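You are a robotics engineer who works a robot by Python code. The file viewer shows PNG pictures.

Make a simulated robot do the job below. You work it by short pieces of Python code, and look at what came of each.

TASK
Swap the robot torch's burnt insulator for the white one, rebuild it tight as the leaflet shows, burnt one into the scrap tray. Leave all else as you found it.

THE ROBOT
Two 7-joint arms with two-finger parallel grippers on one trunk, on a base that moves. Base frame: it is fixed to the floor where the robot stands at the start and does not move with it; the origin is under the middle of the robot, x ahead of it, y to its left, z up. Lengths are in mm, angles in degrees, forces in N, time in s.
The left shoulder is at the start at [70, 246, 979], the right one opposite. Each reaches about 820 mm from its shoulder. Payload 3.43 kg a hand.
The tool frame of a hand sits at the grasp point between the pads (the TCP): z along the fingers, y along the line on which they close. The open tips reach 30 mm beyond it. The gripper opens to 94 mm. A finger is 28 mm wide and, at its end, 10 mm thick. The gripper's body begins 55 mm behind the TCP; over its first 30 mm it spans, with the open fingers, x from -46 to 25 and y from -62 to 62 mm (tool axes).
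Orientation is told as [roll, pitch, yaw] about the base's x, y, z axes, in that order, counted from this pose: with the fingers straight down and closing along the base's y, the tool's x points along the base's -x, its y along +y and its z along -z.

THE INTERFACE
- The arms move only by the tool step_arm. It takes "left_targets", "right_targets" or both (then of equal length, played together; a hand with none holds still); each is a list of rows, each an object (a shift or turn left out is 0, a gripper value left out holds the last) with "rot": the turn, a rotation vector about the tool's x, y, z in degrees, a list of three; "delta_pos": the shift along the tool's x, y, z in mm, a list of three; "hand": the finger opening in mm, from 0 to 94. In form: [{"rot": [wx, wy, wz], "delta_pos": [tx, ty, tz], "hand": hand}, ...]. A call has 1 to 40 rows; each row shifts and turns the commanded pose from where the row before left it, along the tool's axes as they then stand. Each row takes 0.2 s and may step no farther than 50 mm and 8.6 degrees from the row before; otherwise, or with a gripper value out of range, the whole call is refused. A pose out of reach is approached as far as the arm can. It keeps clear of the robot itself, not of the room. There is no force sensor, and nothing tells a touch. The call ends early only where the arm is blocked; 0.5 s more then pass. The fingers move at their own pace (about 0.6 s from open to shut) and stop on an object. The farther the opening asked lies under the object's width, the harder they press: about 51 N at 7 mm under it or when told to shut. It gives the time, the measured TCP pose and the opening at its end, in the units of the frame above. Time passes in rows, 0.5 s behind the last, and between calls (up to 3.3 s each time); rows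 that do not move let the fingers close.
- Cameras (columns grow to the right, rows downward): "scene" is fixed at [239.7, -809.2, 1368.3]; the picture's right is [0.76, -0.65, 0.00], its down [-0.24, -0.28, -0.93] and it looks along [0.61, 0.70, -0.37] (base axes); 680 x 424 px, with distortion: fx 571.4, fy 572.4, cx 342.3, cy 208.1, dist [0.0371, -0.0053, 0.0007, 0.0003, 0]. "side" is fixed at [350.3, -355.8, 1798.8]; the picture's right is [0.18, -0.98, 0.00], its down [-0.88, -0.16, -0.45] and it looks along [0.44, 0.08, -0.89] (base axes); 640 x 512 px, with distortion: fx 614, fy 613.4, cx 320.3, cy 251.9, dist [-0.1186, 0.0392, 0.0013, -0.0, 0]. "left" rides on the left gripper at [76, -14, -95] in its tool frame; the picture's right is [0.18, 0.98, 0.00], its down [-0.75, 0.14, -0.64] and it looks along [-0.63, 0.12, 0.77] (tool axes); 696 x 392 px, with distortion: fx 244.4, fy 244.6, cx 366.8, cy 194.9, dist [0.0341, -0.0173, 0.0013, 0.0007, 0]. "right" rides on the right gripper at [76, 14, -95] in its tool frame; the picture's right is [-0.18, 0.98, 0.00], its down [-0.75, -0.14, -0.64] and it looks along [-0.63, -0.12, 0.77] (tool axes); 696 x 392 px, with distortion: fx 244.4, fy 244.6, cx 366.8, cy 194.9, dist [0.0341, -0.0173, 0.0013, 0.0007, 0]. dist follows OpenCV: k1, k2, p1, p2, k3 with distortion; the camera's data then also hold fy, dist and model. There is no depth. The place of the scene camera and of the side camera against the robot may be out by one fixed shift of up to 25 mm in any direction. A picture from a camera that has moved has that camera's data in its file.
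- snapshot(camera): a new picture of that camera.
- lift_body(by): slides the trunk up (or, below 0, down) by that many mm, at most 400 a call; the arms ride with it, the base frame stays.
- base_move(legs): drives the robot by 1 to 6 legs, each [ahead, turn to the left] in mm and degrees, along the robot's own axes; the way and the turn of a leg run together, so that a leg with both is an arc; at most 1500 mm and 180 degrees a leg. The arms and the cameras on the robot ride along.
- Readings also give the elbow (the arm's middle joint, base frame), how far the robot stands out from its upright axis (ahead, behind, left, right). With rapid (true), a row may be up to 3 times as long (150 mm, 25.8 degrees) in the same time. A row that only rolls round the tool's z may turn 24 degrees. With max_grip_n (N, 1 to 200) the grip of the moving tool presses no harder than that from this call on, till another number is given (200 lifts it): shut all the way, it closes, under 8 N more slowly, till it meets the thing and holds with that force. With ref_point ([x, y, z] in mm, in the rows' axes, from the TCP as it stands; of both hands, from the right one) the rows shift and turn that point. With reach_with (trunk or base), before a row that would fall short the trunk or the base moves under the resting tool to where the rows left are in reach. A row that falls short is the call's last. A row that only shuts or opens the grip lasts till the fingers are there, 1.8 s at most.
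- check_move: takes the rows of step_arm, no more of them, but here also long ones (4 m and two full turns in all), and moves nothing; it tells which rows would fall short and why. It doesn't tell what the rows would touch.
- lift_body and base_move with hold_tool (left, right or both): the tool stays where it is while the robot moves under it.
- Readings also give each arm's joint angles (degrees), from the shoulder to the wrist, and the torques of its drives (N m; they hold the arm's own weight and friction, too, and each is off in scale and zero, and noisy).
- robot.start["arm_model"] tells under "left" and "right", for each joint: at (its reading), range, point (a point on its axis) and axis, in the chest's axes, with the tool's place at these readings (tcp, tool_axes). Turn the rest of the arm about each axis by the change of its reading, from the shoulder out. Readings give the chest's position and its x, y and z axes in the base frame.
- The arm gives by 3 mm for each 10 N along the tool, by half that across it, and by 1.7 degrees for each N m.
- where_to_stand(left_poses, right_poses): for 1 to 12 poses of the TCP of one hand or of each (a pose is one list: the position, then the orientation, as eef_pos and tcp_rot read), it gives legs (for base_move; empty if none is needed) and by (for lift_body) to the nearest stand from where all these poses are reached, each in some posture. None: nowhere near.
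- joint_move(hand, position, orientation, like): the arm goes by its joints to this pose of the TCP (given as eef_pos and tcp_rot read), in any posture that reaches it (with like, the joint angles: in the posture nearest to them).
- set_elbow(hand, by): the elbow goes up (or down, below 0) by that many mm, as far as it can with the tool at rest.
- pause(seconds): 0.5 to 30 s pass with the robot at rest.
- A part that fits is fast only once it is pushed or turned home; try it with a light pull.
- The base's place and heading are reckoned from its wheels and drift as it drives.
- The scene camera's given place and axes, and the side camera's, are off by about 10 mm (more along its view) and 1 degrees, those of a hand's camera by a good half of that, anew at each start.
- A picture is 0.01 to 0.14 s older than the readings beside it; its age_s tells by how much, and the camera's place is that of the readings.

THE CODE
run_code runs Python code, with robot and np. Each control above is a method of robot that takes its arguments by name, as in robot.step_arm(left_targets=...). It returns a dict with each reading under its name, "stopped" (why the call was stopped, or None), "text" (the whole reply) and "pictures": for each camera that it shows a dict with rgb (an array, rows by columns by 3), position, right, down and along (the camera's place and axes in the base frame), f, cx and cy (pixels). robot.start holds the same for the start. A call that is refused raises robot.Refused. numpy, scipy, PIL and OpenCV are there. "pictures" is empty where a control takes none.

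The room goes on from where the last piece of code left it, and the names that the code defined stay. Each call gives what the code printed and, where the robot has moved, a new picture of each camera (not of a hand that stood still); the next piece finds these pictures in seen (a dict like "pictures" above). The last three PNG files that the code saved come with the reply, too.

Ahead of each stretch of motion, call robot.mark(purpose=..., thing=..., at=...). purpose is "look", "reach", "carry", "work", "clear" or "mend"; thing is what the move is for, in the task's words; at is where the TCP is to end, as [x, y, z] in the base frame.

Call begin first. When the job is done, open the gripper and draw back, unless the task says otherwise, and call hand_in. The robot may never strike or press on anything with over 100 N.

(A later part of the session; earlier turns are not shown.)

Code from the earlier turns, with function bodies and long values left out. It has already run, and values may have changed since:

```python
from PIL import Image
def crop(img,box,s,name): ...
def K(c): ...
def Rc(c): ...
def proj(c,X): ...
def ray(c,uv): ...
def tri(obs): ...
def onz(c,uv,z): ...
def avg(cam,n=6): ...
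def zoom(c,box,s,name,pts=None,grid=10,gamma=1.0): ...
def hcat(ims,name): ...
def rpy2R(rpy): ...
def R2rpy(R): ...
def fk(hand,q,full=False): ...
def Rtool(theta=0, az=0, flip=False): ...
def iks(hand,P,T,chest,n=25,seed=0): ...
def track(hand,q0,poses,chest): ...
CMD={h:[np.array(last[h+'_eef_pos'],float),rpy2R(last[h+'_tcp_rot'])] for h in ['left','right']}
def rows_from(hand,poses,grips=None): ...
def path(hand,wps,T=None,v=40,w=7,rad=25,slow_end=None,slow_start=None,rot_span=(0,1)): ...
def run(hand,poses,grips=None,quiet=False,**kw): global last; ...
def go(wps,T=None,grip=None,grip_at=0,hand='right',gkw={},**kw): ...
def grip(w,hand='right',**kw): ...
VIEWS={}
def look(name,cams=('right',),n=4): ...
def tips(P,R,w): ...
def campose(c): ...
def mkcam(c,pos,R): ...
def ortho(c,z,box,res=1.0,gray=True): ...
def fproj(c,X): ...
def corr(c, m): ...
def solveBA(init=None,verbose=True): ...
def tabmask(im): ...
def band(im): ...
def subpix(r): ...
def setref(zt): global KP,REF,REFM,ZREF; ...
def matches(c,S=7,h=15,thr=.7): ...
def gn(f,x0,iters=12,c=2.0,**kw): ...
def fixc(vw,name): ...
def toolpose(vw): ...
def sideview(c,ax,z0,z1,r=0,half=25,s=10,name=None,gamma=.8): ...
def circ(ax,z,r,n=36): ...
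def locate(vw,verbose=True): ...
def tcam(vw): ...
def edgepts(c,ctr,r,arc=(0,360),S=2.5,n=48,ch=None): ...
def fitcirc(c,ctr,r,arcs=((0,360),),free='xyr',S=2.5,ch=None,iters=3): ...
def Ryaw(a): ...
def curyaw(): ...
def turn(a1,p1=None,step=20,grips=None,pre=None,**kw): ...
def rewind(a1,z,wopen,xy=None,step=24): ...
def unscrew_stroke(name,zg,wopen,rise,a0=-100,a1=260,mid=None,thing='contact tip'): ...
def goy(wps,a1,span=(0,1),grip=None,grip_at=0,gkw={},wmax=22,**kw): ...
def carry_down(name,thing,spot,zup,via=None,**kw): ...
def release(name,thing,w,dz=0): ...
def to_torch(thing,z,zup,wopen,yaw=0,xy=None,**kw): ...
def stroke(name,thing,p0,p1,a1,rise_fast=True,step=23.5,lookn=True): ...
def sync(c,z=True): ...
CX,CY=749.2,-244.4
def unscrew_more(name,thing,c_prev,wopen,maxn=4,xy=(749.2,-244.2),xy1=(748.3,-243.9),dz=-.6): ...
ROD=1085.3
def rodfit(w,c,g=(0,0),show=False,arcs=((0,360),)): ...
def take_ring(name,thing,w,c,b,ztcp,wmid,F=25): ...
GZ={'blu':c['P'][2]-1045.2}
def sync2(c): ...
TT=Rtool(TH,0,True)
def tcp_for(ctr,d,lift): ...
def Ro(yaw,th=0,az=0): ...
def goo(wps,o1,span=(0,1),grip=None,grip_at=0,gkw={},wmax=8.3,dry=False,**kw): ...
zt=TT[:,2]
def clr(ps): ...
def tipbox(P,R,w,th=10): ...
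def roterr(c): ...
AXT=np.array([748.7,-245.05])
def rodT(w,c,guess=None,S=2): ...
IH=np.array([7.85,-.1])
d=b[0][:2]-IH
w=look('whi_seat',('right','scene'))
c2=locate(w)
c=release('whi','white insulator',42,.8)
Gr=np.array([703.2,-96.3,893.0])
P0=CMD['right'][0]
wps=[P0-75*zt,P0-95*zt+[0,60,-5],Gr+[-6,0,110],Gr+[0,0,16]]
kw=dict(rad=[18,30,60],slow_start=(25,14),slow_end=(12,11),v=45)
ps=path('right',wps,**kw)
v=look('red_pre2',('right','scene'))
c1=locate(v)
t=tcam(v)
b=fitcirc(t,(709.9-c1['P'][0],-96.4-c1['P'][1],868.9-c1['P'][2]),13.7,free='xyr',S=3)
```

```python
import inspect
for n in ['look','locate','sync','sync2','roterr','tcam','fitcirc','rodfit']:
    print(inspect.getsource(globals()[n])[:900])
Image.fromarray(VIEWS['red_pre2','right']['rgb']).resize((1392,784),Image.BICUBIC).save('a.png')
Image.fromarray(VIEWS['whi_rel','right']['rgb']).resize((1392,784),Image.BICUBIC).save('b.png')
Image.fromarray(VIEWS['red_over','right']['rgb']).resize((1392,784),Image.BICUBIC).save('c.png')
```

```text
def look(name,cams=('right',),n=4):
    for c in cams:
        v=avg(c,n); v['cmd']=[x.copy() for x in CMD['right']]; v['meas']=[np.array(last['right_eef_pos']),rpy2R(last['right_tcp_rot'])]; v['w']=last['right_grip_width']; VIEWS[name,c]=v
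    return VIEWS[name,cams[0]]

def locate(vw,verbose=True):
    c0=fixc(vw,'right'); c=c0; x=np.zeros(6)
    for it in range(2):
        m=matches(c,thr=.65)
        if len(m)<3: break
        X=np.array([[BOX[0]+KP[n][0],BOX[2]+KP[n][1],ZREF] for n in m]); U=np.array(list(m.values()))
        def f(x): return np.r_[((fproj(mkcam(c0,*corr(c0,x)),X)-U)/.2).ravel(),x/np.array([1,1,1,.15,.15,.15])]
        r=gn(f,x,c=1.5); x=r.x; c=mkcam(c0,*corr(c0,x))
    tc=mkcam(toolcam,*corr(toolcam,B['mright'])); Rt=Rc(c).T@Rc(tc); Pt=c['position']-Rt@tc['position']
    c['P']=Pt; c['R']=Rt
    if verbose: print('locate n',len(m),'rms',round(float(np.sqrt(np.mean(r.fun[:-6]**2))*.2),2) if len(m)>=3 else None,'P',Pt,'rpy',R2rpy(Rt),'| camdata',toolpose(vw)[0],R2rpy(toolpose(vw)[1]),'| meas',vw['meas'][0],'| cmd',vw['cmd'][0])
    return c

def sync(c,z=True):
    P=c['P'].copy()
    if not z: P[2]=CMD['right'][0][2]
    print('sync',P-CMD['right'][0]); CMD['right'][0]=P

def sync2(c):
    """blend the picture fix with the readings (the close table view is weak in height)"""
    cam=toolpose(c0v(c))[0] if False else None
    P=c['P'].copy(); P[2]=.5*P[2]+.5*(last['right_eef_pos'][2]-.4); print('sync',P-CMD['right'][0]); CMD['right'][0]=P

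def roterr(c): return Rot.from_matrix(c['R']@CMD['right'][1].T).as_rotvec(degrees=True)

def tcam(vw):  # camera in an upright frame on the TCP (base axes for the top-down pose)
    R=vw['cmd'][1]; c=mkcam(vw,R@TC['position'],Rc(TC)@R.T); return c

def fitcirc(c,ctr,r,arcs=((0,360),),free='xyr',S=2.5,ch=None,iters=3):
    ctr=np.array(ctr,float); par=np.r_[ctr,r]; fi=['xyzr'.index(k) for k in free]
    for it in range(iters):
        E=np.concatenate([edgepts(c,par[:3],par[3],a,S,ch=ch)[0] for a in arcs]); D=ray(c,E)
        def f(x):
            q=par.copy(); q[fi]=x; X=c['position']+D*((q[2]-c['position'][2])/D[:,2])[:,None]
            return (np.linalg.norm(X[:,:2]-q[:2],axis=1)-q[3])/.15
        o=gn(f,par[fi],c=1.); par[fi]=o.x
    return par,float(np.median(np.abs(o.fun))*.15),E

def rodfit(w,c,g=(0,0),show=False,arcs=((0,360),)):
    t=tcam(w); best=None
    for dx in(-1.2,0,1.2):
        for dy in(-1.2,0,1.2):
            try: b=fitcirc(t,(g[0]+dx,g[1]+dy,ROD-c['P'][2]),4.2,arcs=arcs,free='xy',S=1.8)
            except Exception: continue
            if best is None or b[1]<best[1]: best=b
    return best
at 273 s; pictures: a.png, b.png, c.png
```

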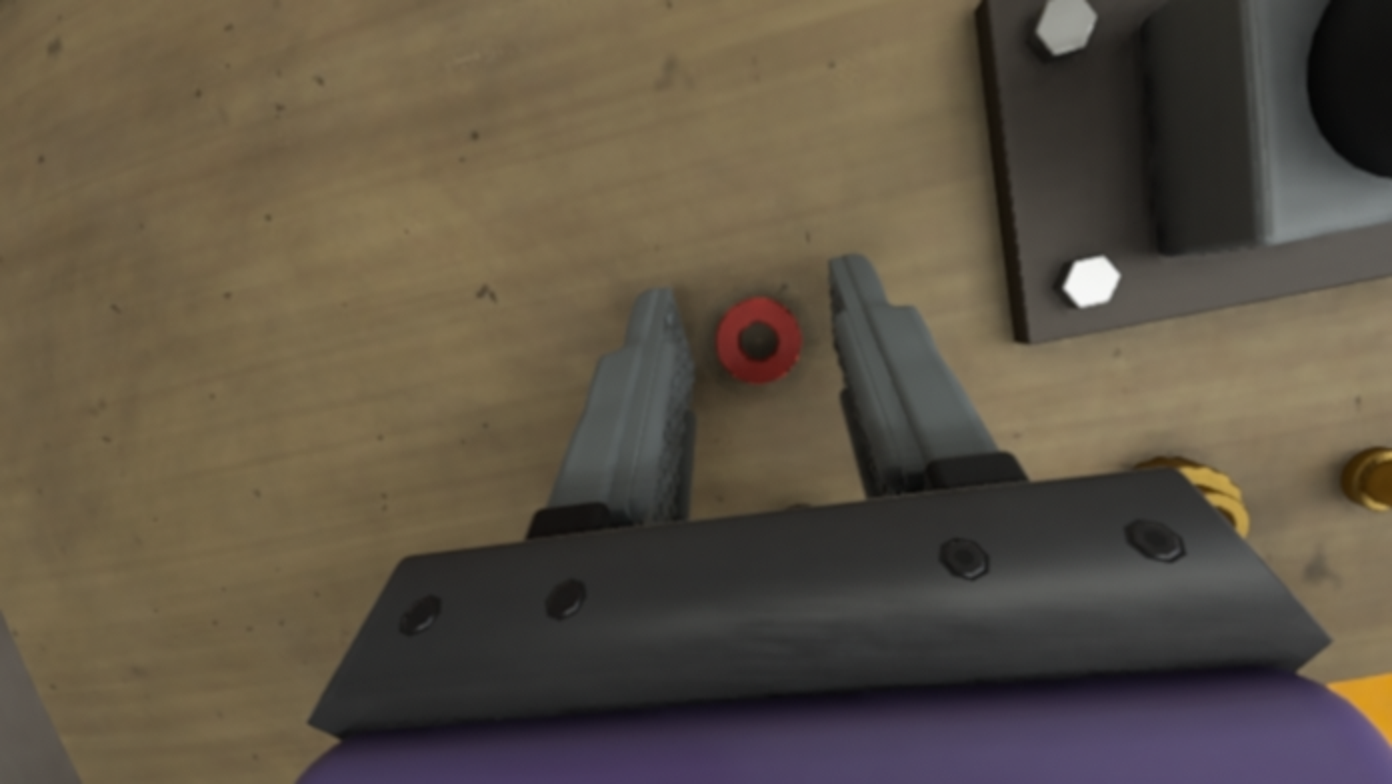

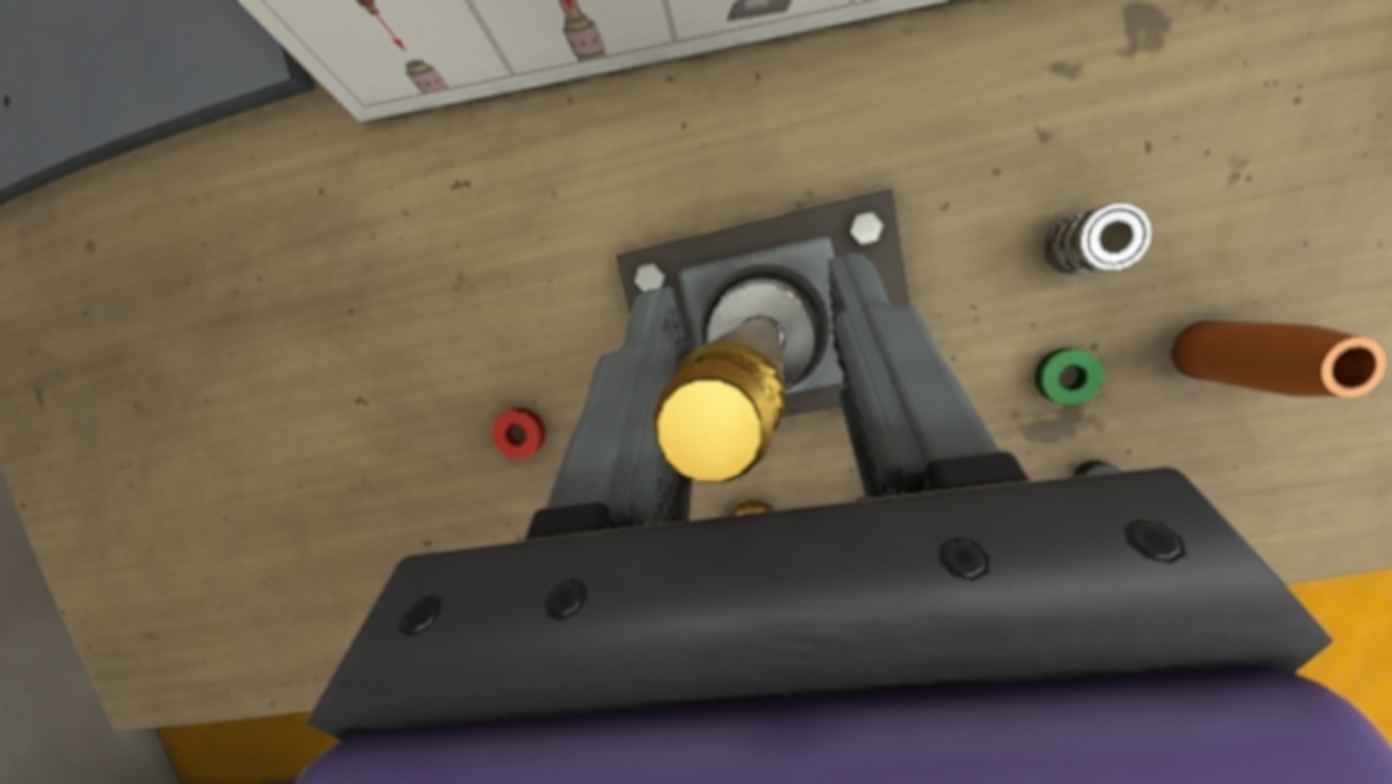

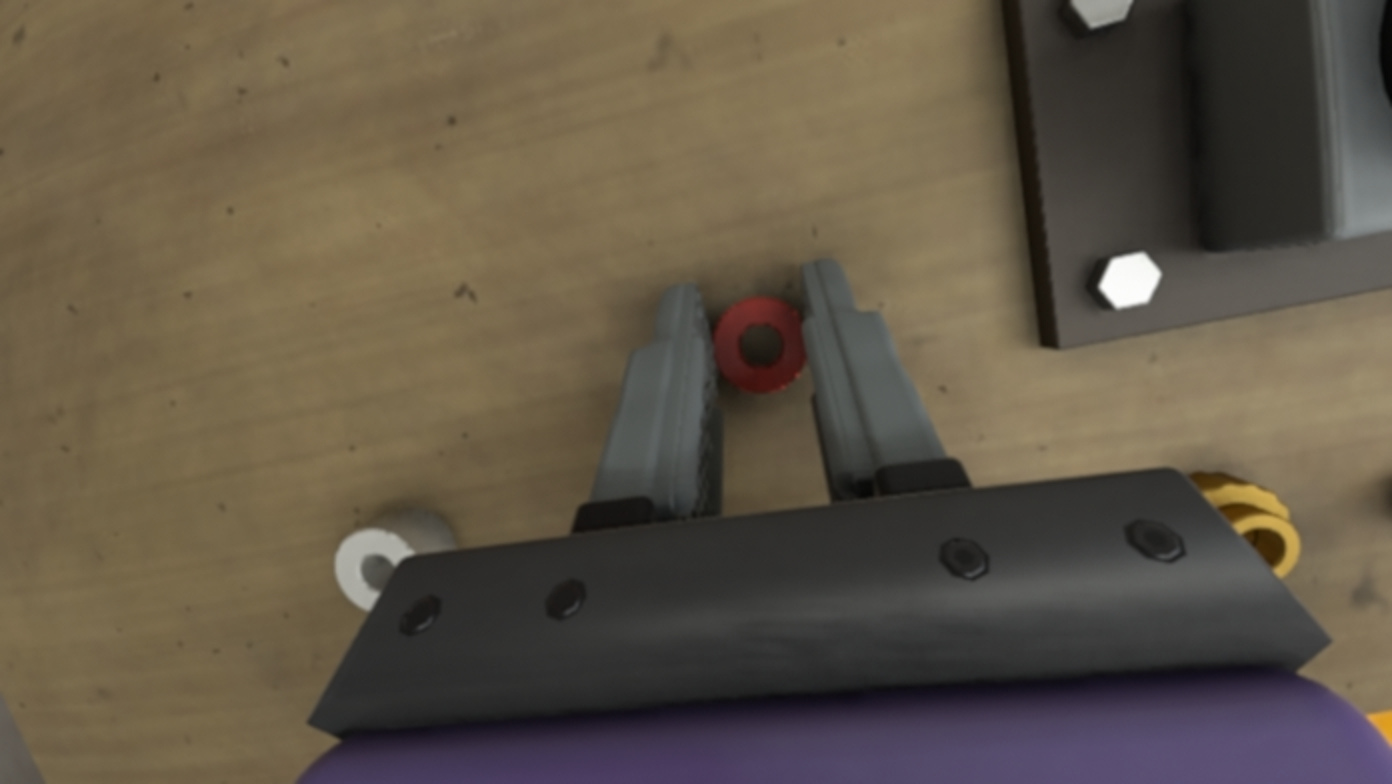

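```python
sync(c1)
p=np.array([c1['P'][0]+.1,c1['P'][1]+1.1,893.1])
robot.mark(purpose='reach',thing='red ring',at=[float(a) for a in p])
ps=path('right',[p],slow_end=(8,5),v=20)
run('right',ps+[ps[-1]]*2,[None]*len(ps)+[None,0],max_grip_n=22)
v=look('red_grip2',('right','scene')); c2=locate(v)
t=tcam(v)
GZ['red2']=c2['P'][2]-859.9
o=fitcirc(t,(6.6,-.25,-GZ['red2']+9),13.7,free='xyr',S=2,ch=[1,-1,0]); print(o[:2])
oh=fitcirc(t,(6.6,-.25,-GZ['red2']+9),6.35,free='xyr',S=1.5,ch=[1,-1,0]); print(oh[:2],GZ['red2'])
hcat([zoom(v,(330,120,430,220),8,None,pts=np.r_[o[2],oh[2]]),zoom(VIEWS['red_down','right'],(330,120,430,220),8,None)],'a.png')
```

```text
sync [ 0.19 -0.74  1.6 ]
t=275.4 n=5 cmd [703.49 -95.94 893.1 ] err [ 1.71 -0.86  0.  ] rot [ 0.26 -0.1   0.05] w 27.0 q [  80.   41.   79.  119. -109.  -90.  -66.] chest z 1176.8 tau [12.7, 0.01, 7.63, 1.8, -0.32, -0.33, 0.03]
locate n 11 rms 0.38 P [703.24 -96.58 892.04] rpy [  0.02  30.23 179.92] | camdata [705.11 -96.81 892.  ] [  0.08  30.05 179.92] | meas [705.2 -96.8 893.1] | cmd [703.49 -95.94 893.1 ]
(array([  4.86,  -2.36, -23.14,  13.38]), 0.2802375163175519)
(array([  7.28,  -0.31, -23.14,   6.13]), 0.11544797627061598) 32.13831789167341
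at 275 s; pictures: scene, right, side, a.png
```

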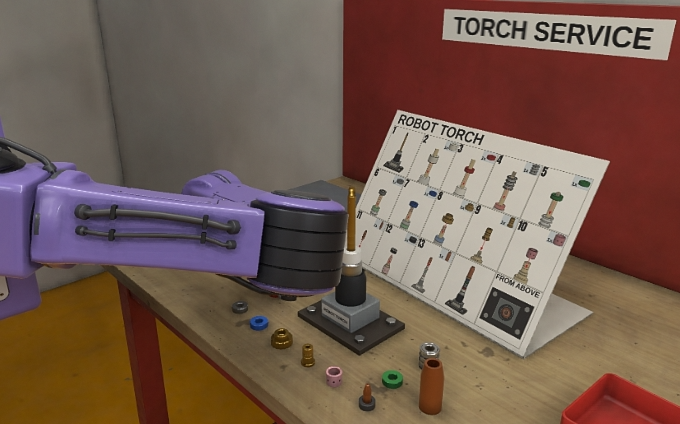

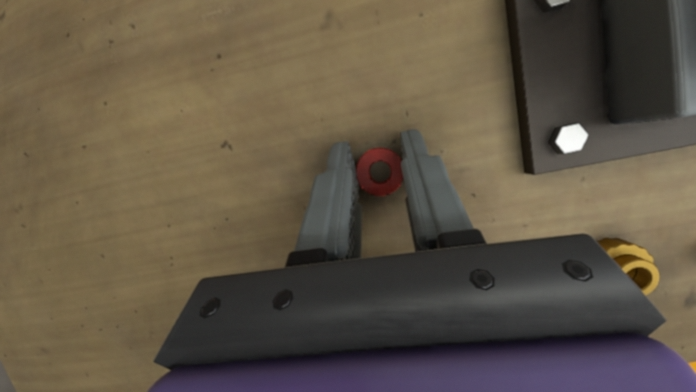

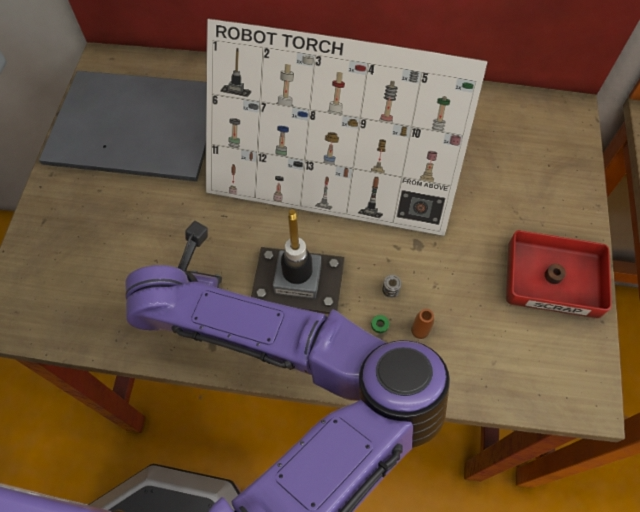

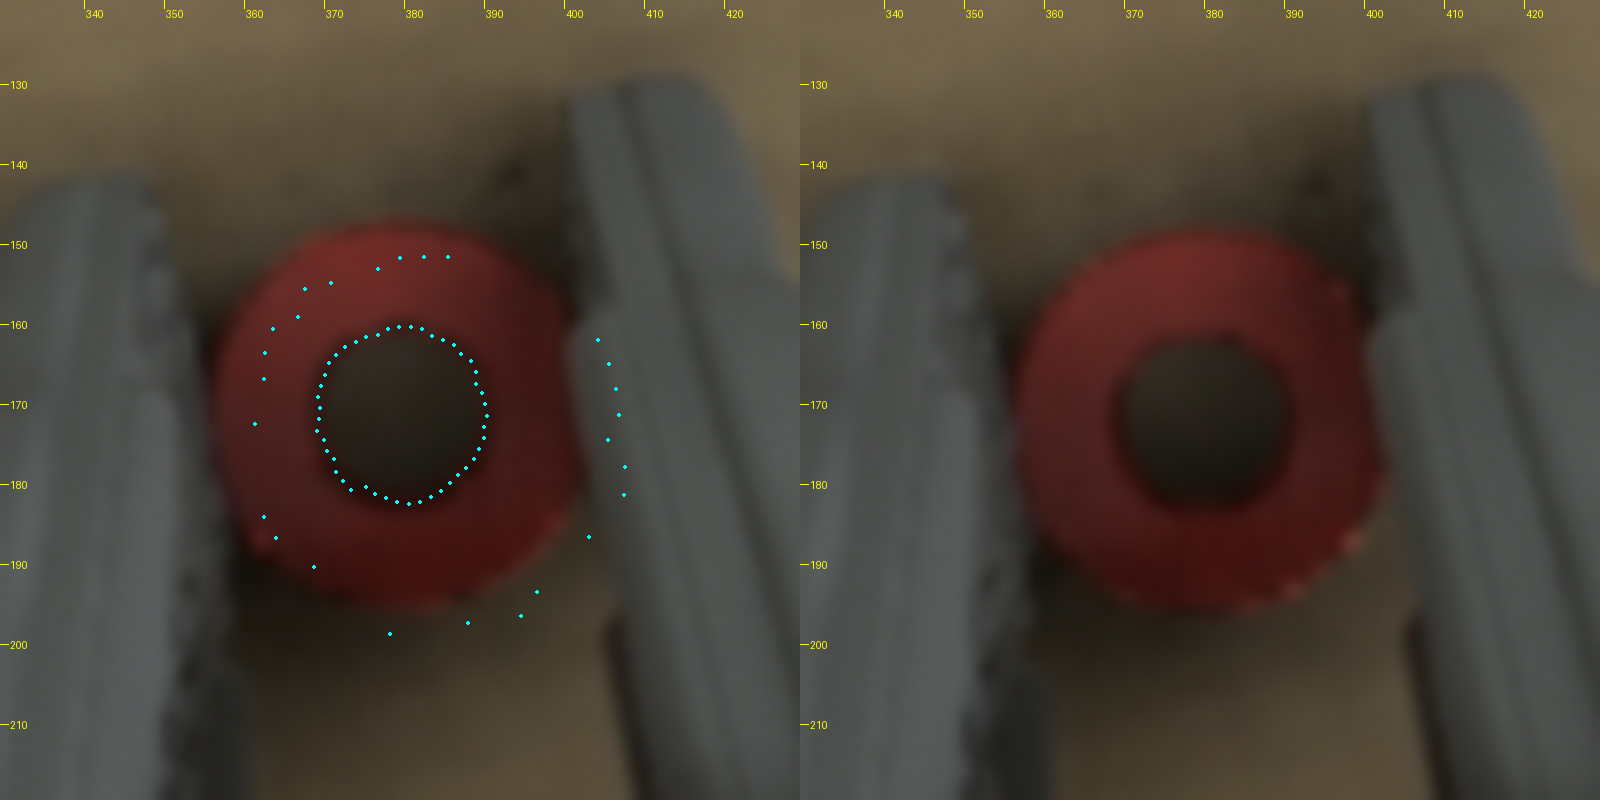

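```python
sync2(c2)
OFF=np.array([7.2,-.3]); G=32.6
P0=CMD['right'][0]; tx,ty=AXT[0]-OFF[0],AXT[1]-OFF[1]; zt_=ROD+6+G
robot.mark(purpose='carry',thing='red ring',at=[float(tx),float(ty),1020.5])
wps=[(P0[0],P0[1],zt_+10),(tx,ty,zt_+16),(tx,ty,zt_)]
ps=path('right',wps,rad=[90,14],v=45,slow_start=(12,10),slow_end=(10,8))
print(clr(ps)); print(np.round([p for p,_ in ps]))
run('right',ps)
v=look('red_over2',('right','scene')); c3=locate(v); t=tcam(v)
oh=fitcirc(t,(7.2,-.3,-G+9),6.2,free='xyr',S=1.5,ch=[1,-1,0]); print(oh[:2])
b=rodT(v,c3); print('rod',b[:2])
hcat([zoom(v,(330,120,430,220),8,None,pts=np.r_[b[2],oh[2]],gamma=.7),zoom(VIEWS['whi_over','right'],(330,120,430,220),8,None)],'a.png')
```

```text
sync [-0.25 -0.64 -0.73]
[100. 100. 100. 100. 100. 107. 107.  78.  43.  23.  32.  33.  31.]
[[ 703.  -97.  901.]
 [ 703.  -97.  914.]
 [ 703.  -97.  939.]
 [ 703.  -97.  977.]
 [ 703.  -97. 1020.]
 [ 703.  -97. 1064.]
 [ 706. -108. 1105.]
 [ 714. -140. 1131.]
 [ 725. -181. 1137.]
 [ 734. -216. 1139.]
 [ 740. -238. 1139.]
 [ 741. -244. 1131.]
 [ 742. -245. 1124.]]
t=278.7 n=13 cmd [ 741.5  -244.75 1123.9 ] err [3.2  1.15 1.3 ] rot [ 0.26 -0.1   0.05] w 26.2 q [ 101.   64.   98.  118.  -70. -103.  -94.] chest z 1175.7 tau [11.09, -0.51, 8.24, -1.32, -0.33, -0.09, -0.05]
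locate n 48 rms 0.15 P [ 741.95 -243.26 1123.19] rpy [ -0.    30.05 179.95] | camdata [ 743.01 -245.56 1124.5 ] [   0.08   30.02 -179.92] | meas [ 744.7 -243.6 1125.2] | cmd [ 741.5  -244.75 1123.9 ]
(array([  7.23,  -0.49, -23.6 ,   6.33]), 0.2047392756745987)
rod (array([  6.93,  -1.83, -37.89,   4.05]), 0.1183942737302428)
at 279 s; pictures: scene, right, side, a.png
```

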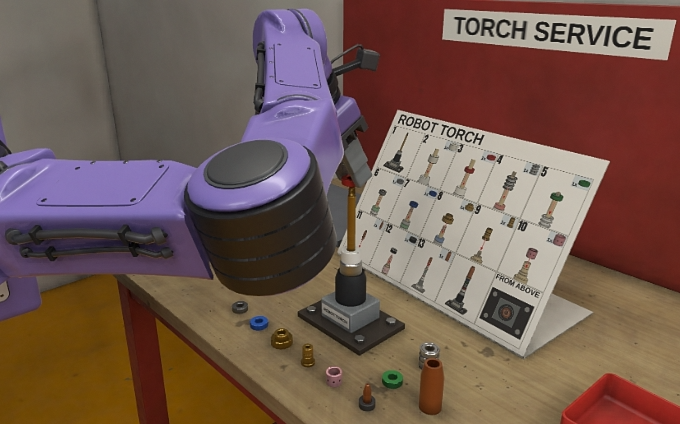

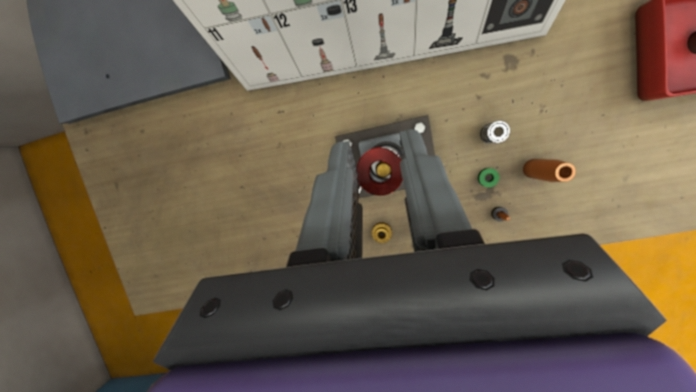

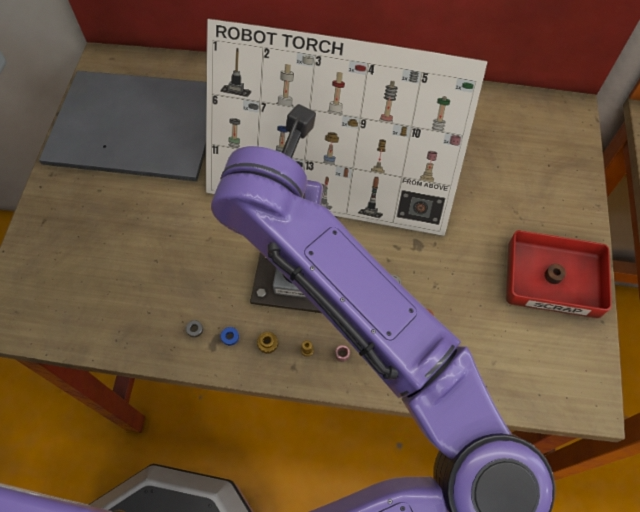

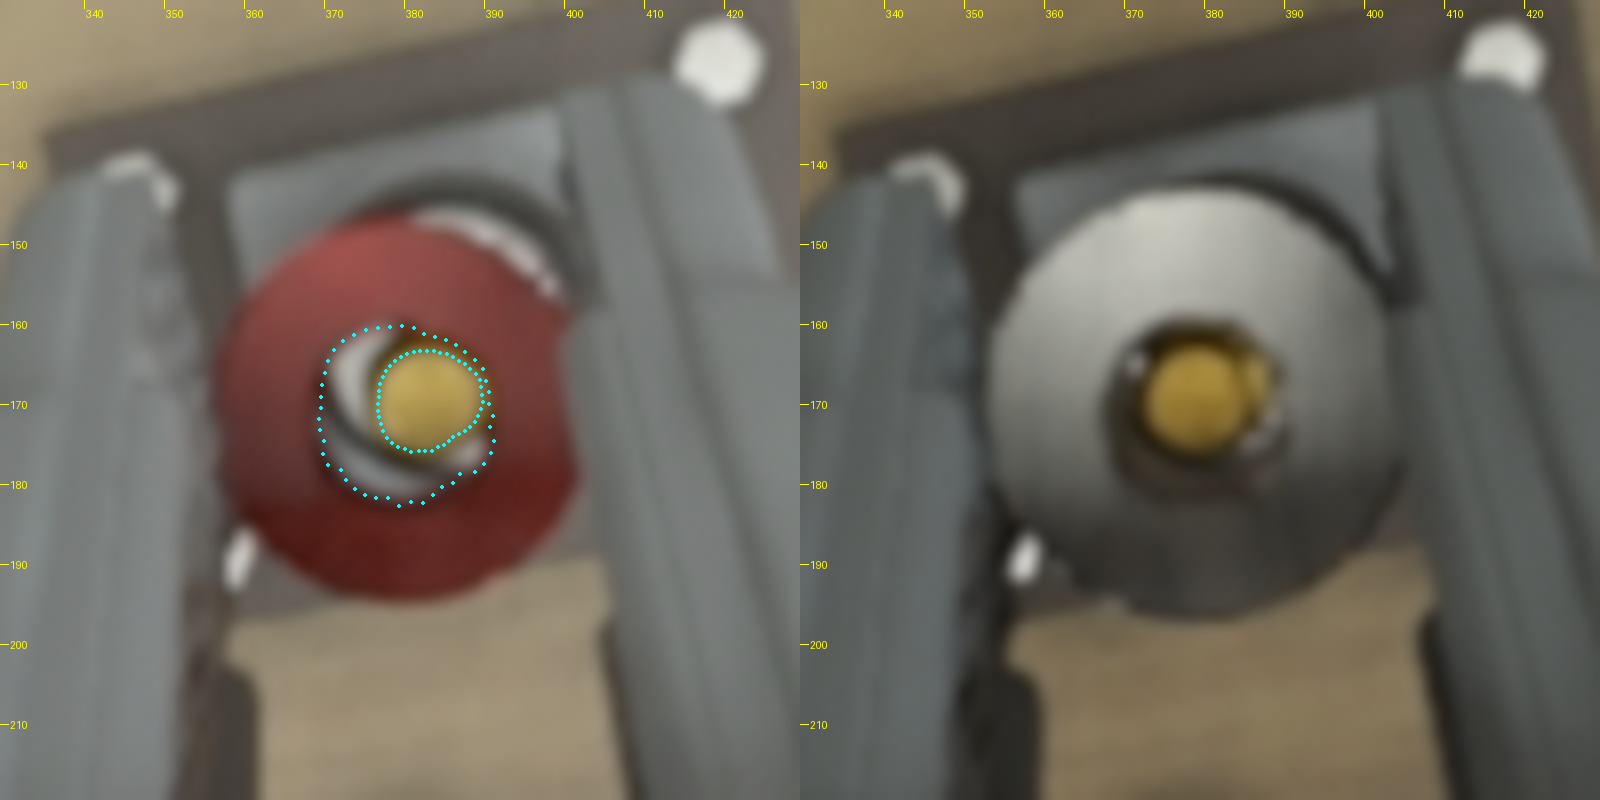

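```python
sync(c3)
P0=CMD['right'][0].copy(); p1=P0+[-.3,-1.35,-2.5]; p2=p1+[0,0,-30]
ps=[(p1,TT),(p1+[0,0,-1.5],TT)]+[(p1+[0,0,-z],TT) for z in (5,9,13,17,22,28,34)]
run('right',ps)
v=look('red_on2',('right','scene')); c4=locate(v); t=tcam(v)
b=rodT(v,c4); print('rod',b[:2])
hcat([zoom(v,(330,120,430,220),8,None,pts=b[2],gamma=.7),zoom(VIEWS['whi_on','right'],(330,120,430,220),8,None)],'a.png')
```

```text
sync [ 0.45  1.49 -0.71]
t=281.2 n=9 cmd [ 741.65 -244.61 1086.69] err [ 2.65 -1.29  1.11] rot [ 0.35 -0.1   0.  ] w 26.0 q [ 98.  66.  95. 121. -76. -98. -95.] chest z 1175.7 tau [10.84, 0.02, 8.23, -0.52, -0.44, -0.1, -0.01]
locate n 45 rms 0.12 P [ 741.61 -245.3  1086.22] rpy [ -0.05  30.11 179.88] | camdata [ 742.48 -245.93 1087.75] [ -0.02  29.94 179.89] | meas [ 744.3 -245.9 1087.8] | cmd [ 741.65 -244.61 1086.69]
rod (array([ 7.04,  0.33, -0.92,  4.05]), 0.1443362170546445)
at 281 s; pictures: scene, right, side, a.png
```

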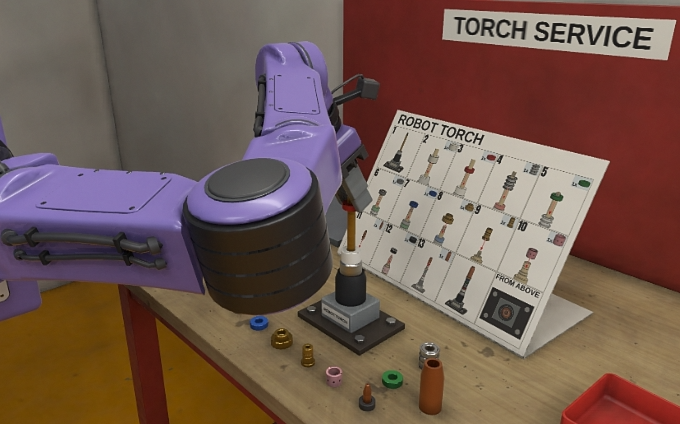

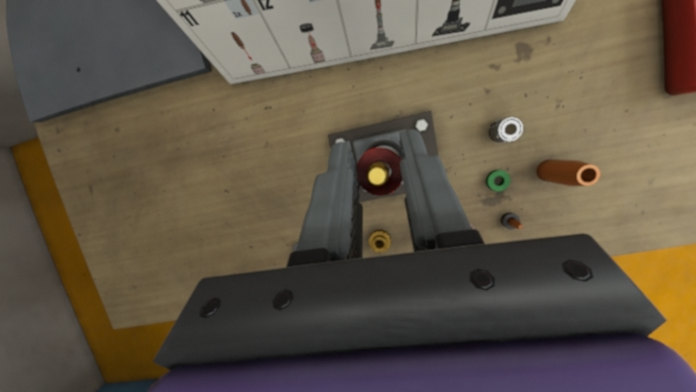

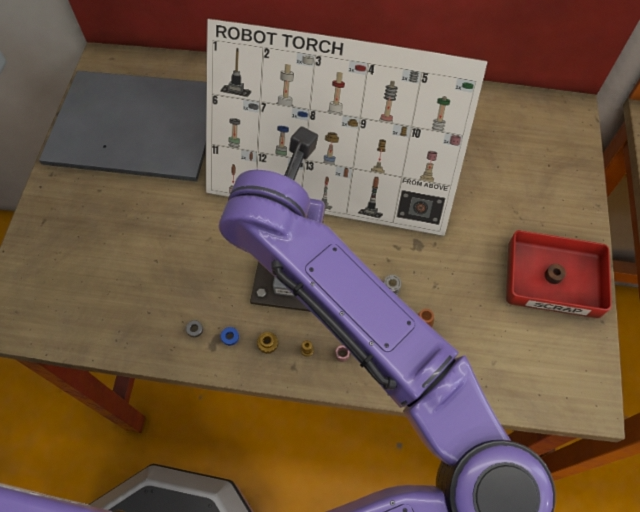

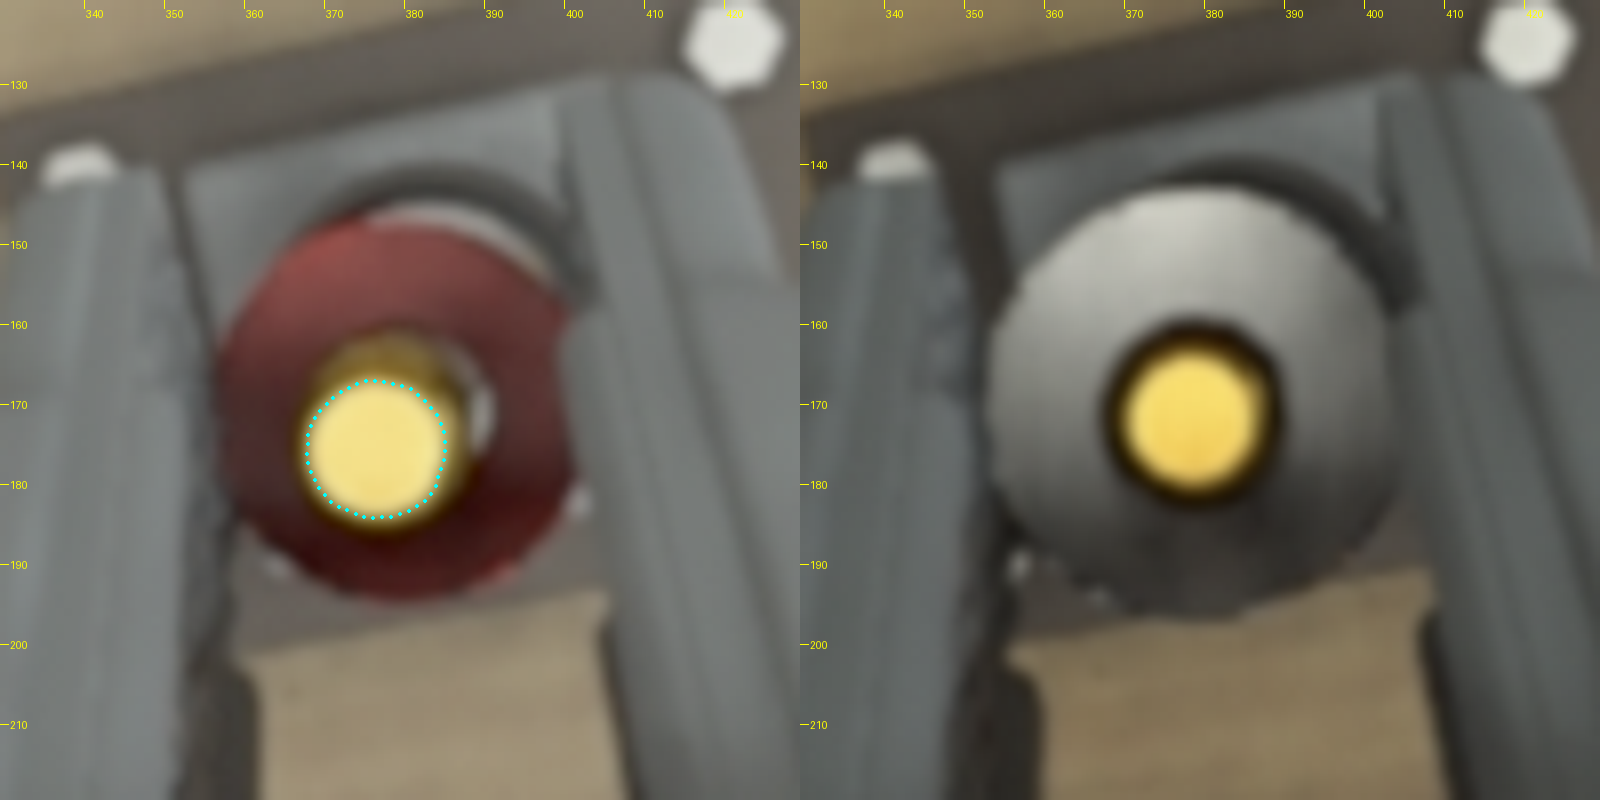

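```python
sync(c4)
P0=CMD['right'][0].copy(); p2=np.array([P0[0]-.1,P0[1]+.45,1019.9])
go([p2],v=16,slow_end=(8,4))
v=look('red_seat2',('right','scene')); c5=locate(v)
b=rodT(v,c5,S=3); print('rod',b[:2], c5['P'][:2]+b[0][:2])
sc=fixc(VIEWS['red_seat2','scene'],'scene')
hcat([zoom(v,(320,120,440,240),6,None,pts=b[2],gamma=.7),zoom(VIEWS['red_grip','right'],(320,120,440,240),6,None,gamma=.7),sideview(sc,np.array([CX,CY]),950,1030,r=0,half=25,s=9)],'a.png')
print(locate(VIEWS['red_grip','right'])['P'])
```

```text
sync [-0.05 -0.69 -0.47]
t=283.1 n=7 cmd [ 741.51 -244.85 1019.9 ] err [ 2.69 -0.35  2.8 ] rot [ 0.35 -0.1   0.  ] w 25.3 q [ 89.  67.  93. 122. -88. -89. -96.] chest z 1175.7 tau [10.55, 1.17, 8.08, 0.17, -0.52, -0.07, -0.05]
locate n 40 rms 0.14 P [ 742.02 -244.98 1021.38] rpy [ -0.03  30.18 179.88] | camdata [ 743.82 -246.59 1021.43] [ -0.06  30.02 179.95] | meas [ 744.2 -245.2 1022.7] | cmd [ 741.51 -244.85 1019.9 ]
rod (array([ 6.77,  0.1 , 63.92,  4.05]), 0.022479968297197672) [ 748.79 -244.88]
locate n 39 rms 0.16 P [ 742.8  -244.93 1020.55] rpy [   0.09   30.24 -179.98] | camdata [ 743.95 -246.94 1020.47] [   0.24   30.04 -179.85] | meas [ 745.7 -245.1 1021.4] | cmd [ 742.52 -244.2  1020.58]
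[ 742.8  -244.93 1020.55]
at 283 s; pictures: scene, right, side, a.png
```

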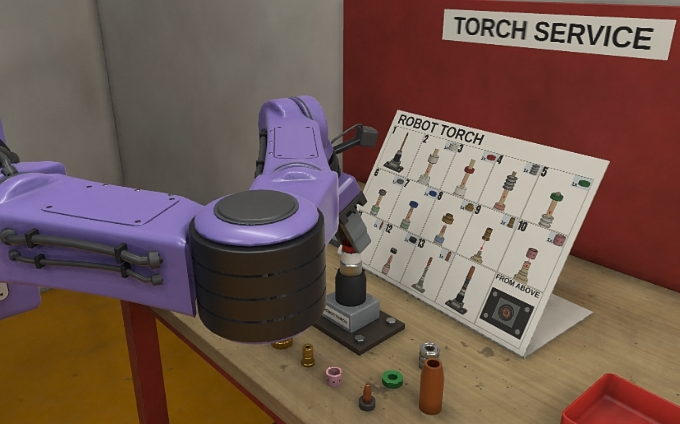

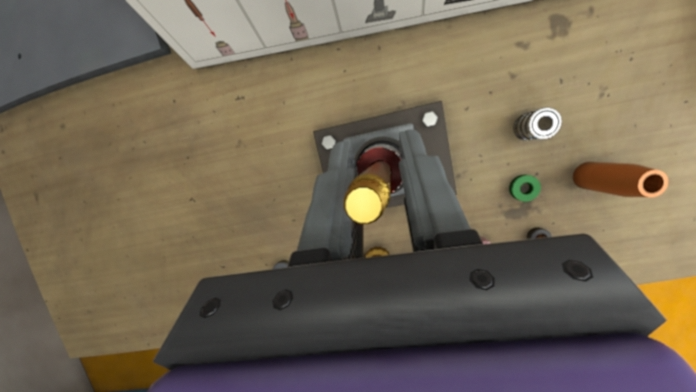

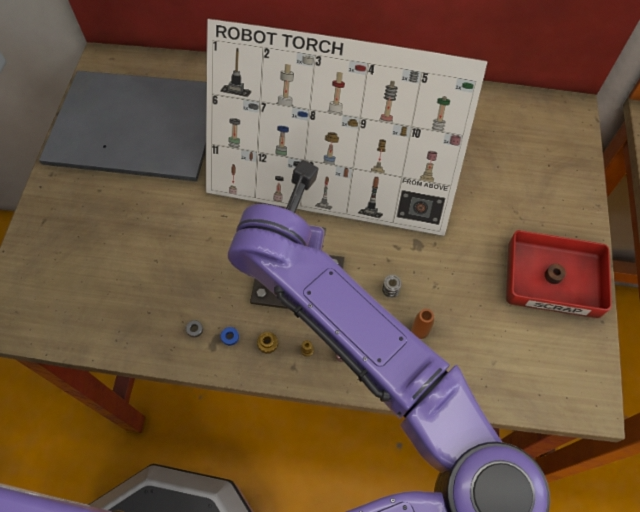

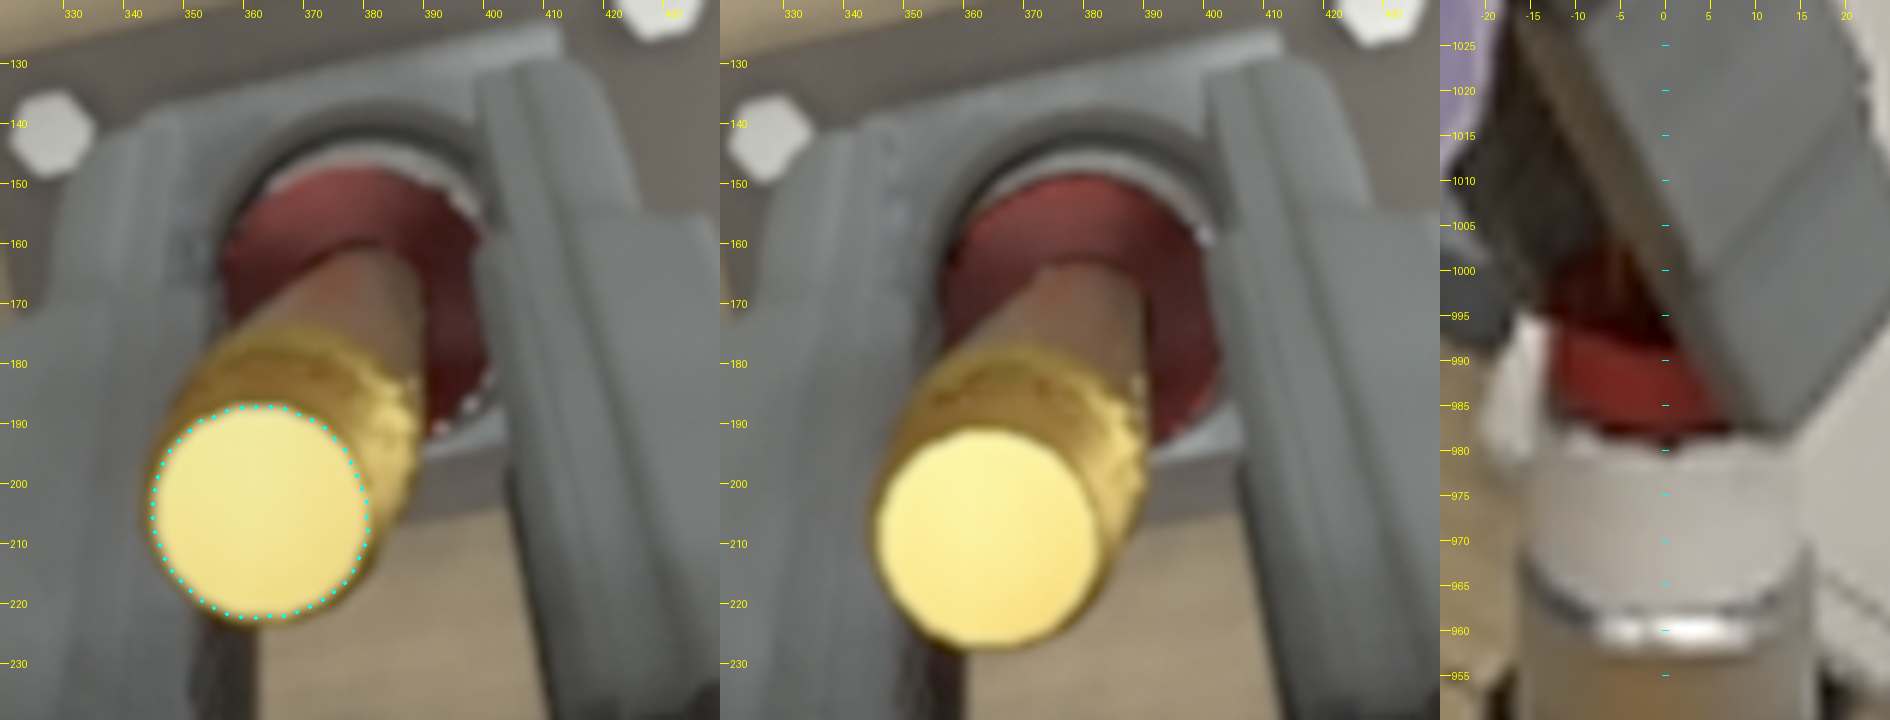

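```python
p=CMD['right'][0]+[0,0,1.2]
robot.mark(purpose='clear',thing='red ring',at=[float(a) for a in p-75*zt])
run('right',[(p,TT)]*2,[38,None])
v=look('red_rel2',('right','scene')); c6=locate(v); sync(c6)
P0=CMD['right'][0]
for n in ['spr_rel','grn_rel','gry_rel','blu_rel','nut_rel']:
    print(n,end=' '); locate(VIEWS[n,'right']); print(VIEWS[n,'right']['w'])
wps=[P0-85*zt,(700,-330,1105),(761,-394.3,1040),(761,-394.3,932)]
ps=goo(wps,(0,0,0),span=(.16,.9),dry=True,rad=[30,50,60],v=45,slow_start=(15,12),slow_end=(10,10))
print(len(ps),clr(ps)); print(np.round([p for p,_ in ps]))
print(robot.check_move(right_targets=rows_from('right',ps,None)))
hcat([zoom(v,(320,120,440,240),6,None,gamma=.7),zoom(VIEWS['spr_rel','right'],(320,120,440,240),6,None,gamma=.7)],'a.png')
```

```text
t=283.6 n=2 cmd [ 741.51 -244.85 1021.1 ] err [ 2.79 -0.55  1.9 ] rot [ 0.35 -0.1   0.  ] w 38.3 q [ 89.  67.  93. 122. -88. -89. -96.] chest z 1175.7 tau [11.42, 0.59, 8.57, 0.14, -0.32, -0.17, -0.03]
locate n 38 rms 0.15 P [ 742.1  -245.19 1021.03] rpy [ -0.06  30.12 179.88] | camdata [ 743.94 -246.74 1021.65] [ -0.08  29.98 179.94] | meas [ 744.3 -245.4 1023. ] | cmd [ 741.51 -244.85 1021.1 ]
sync [ 0.6  -0.34 -0.07]
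spr_rel locate n 3 rms 0.06 P [ 760.88 -394.35  899.89] rpy [-0.01 -0.01 -0.11] | camdata [ 761.08 -393.43  900.17] [ 0.08 -0.06 -0.12] | meas [ 762.6 -394.1  900.3] | cmd [ 762.   -395.    899.15]
36.8
grn_rel locate n 2 rms None P [ 697.81 -386.94  890.07] rpy [0.1  0.01 0.07] | camdata [ 697.81 -386.94  890.07] [0.1  0.01 0.07] | meas [ 700.8 -386.   890. ] | cmd [ 700.   -385.    890.73]
36.8
gry_rel locate n 13 rms 0.33 P [ 637.88 -100.93  891.89] rpy [ 0.08 -0.08 -0.07] | camdata [637.06 -99.46 892.61] [ 0.14 -0.11 -0.07] | meas [ 638.2 -102.2  892.6] | cmd [ 636.   -100.    891.89]
36.2
blu_rel locate n 13 rms 0.29 P [ 635.73 -159.15  890.42] rpy [ 0.12  0.03 -0.03] | camdata [ 635.51 -158.02  890.24] [ 0.12 -0.13 -0.02] | meas [ 637.6 -159.2  891.5] | cmd [ 636.   -160.    891.85]
36.9
nut_rel locate n 3 rms 0.1 P [ 636.68 -219.88  889.55] rpy [ 0.23 -0.14  0.03] | camdata [ 637.03 -219.76  890.65] [ 0.2  -0.15 -0.07] | meas [ 637.8 -220.1  890.2] | cmd [ 636.  -220.   890.9]
39.6
28 [18. 30. 31. 29. 23. 14. 15. 27. 34. 41. 52. 65. 78. 89. 88. 87. 90. 79. 71. 67. 68. 73. 81. 90. 92. 89. 89. 89.]
[[ 737. -245. 1030.]
 [ 730. -245. 1042.]
 [ 717. -245. 1065.]
 [ 708. -247. 1079.]
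 [ 704. -252. 1089.]
 [ 701. -262. 1095.]
 [ 700. -274. 1098.]
 [ 700. -286. 1100.]
 [ 700. -298. 1101.]
 [ 702. -310. 1100.]
 [ 704. -321. 1099.]
 [ 708. -332. 1095.]
 [ 714. -342. 1090.]
 [ 719. -350. 1084.]
 [ 726. -357. 1077.]
 [ 733. -364. 1070.]
 [ 739. -371. 1062.]
 [ 745. -377. 1053.]
 [ 750. -382. 1044.]
 [ 754. -387. 1033.]
 [ 757. -390. 1022.]
 [ 759. -392. 1011.]
 [ 760. -394.  999.]
 [ 761. -394.  987.]
 [ 761. -394.  975.]
 [ 761. -394.  956.]
 [ 761. -394.  941.]
 [ 761. -394.  932.]]
{'stopped': None, 'text': 'every row is in reach', 'every row is in reach': '', 'pictures': {}}
at 284 s; pictures: scene, right, side, a.png
```

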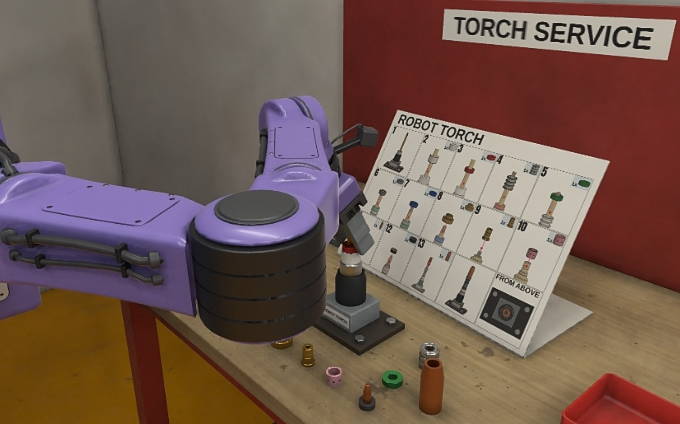

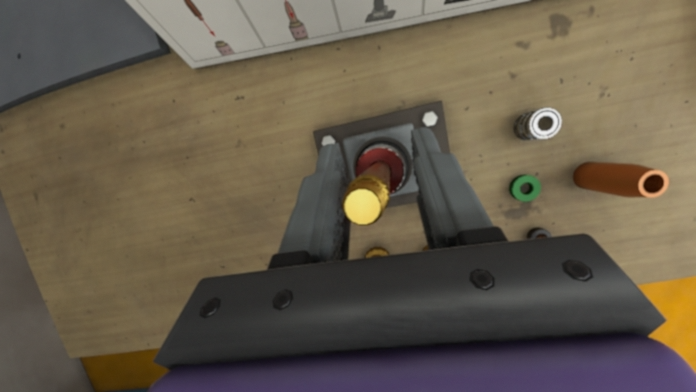

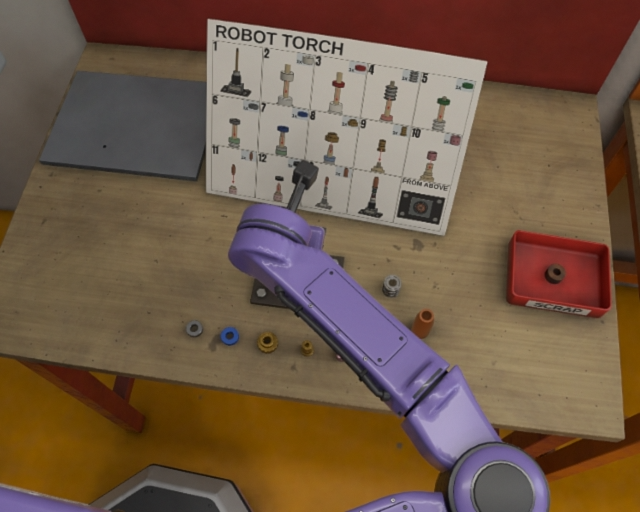

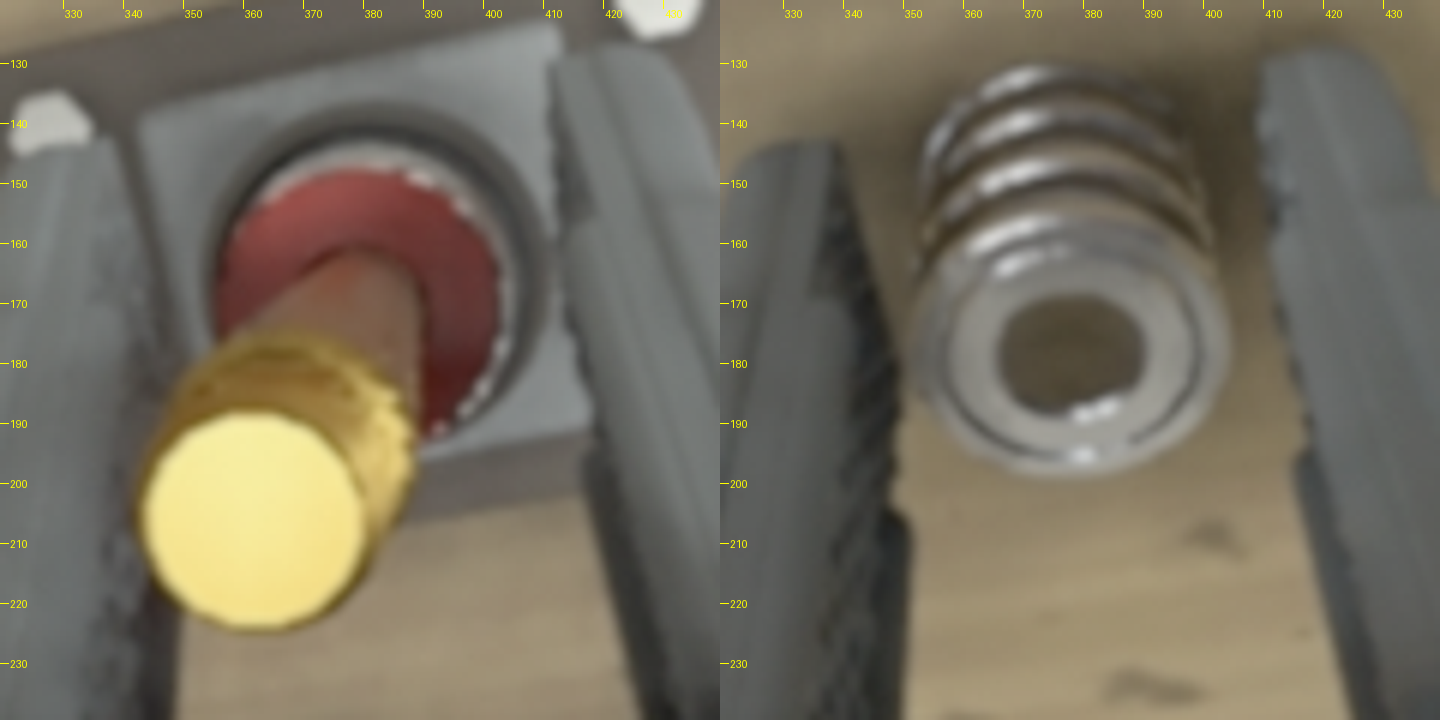

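```python
wps=[P0-103*zt,(696,-335,1112),(761,-394.3,1040),(761,-394.3,927)]
kw=dict(span=(.19,.92),rad=[28,50,60],v=45,slow_start=(15,12),slow_end=(10,10))
ps=goo(wps,(0,0,0),dry=True,**kw); print(len(ps),clr(ps))
assert clr(ps).min()>=17
robot.mark(purpose='reach',thing='spring',at=[761,-394.3,900.5])
goo(wps,(0,0,0),**kw)
v=look('spr_pre2',('right','scene')); c1=locate(v); t=tcam(v)
def partfit(v,c,xy,ztop,r,S=1.5,arcs=((0,360),),ch=None,free='xy'):
    t=tcam(v); best=None
    for dx in(-1.2,0,1.2):
        for dy in(-1.2,0,1.2):
            try: b=fitcirc(t,(xy[0]-c['P'][0]+dx,xy[1]-c['P'][1]+dy,ztop-c['P'][2]),r,arcs=arcs,free=free,S=S,ch=ch)
            except Exception as e: continue
            if best is None or b[1]<best[1]: best=b
    return best
b=partfit(v,c1,(761,-394.3),889.9,6.4); print(b[:2],c1['P'][:2]+b[0][:2])
sc=fixc(VIEWS['spr_pre2','scene'],'scene')
hcat([zoom(v,(320,80,440,200),6,None,pts=b[2],gamma=.8),sideview(sc,np.array([CX,CY]),950,1030,r=13,half=25,s=9)],'a.png')
```

```text
28 [18. 29. 31. 35. 31. 25. 23. 30. 39. 45. 55. 67. 79. 92. 93. 91. 93. 83. 74. 69. 69. 73. 80. 88. 93. 89. 89. 89.]
t=289.9 n=28 cmd [ 761.  -394.3  927. ] err [2.1 0.5 0.7] rot [ 0.2 -0.2  0.2] w 38.3 q [ 93.  64.  77.  87. -59. -95.  51.] chest z 1175.5 tau [12.86, -0.26, 8.29, -0.23, -0.05, -0.06, -0.06]
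locate n 9 rms 0.15 P [ 762.34 -393.65  927.19] rpy [ 0.46 -0.17  0.2 ] | camdata [ 761.47 -394.21  927.1 ] [ 0.45 -0.08  0.19] | meas [ 763.1 -393.8  927.7] | cmd [ 761.  -394.3  927. ]
(array([ -1.24,  -2.1 , -37.29,   6.4 ]), 0.22248486623043018) [ 761.1  -395.75]
at 290 s; pictures: scene, right, side, a.png
```

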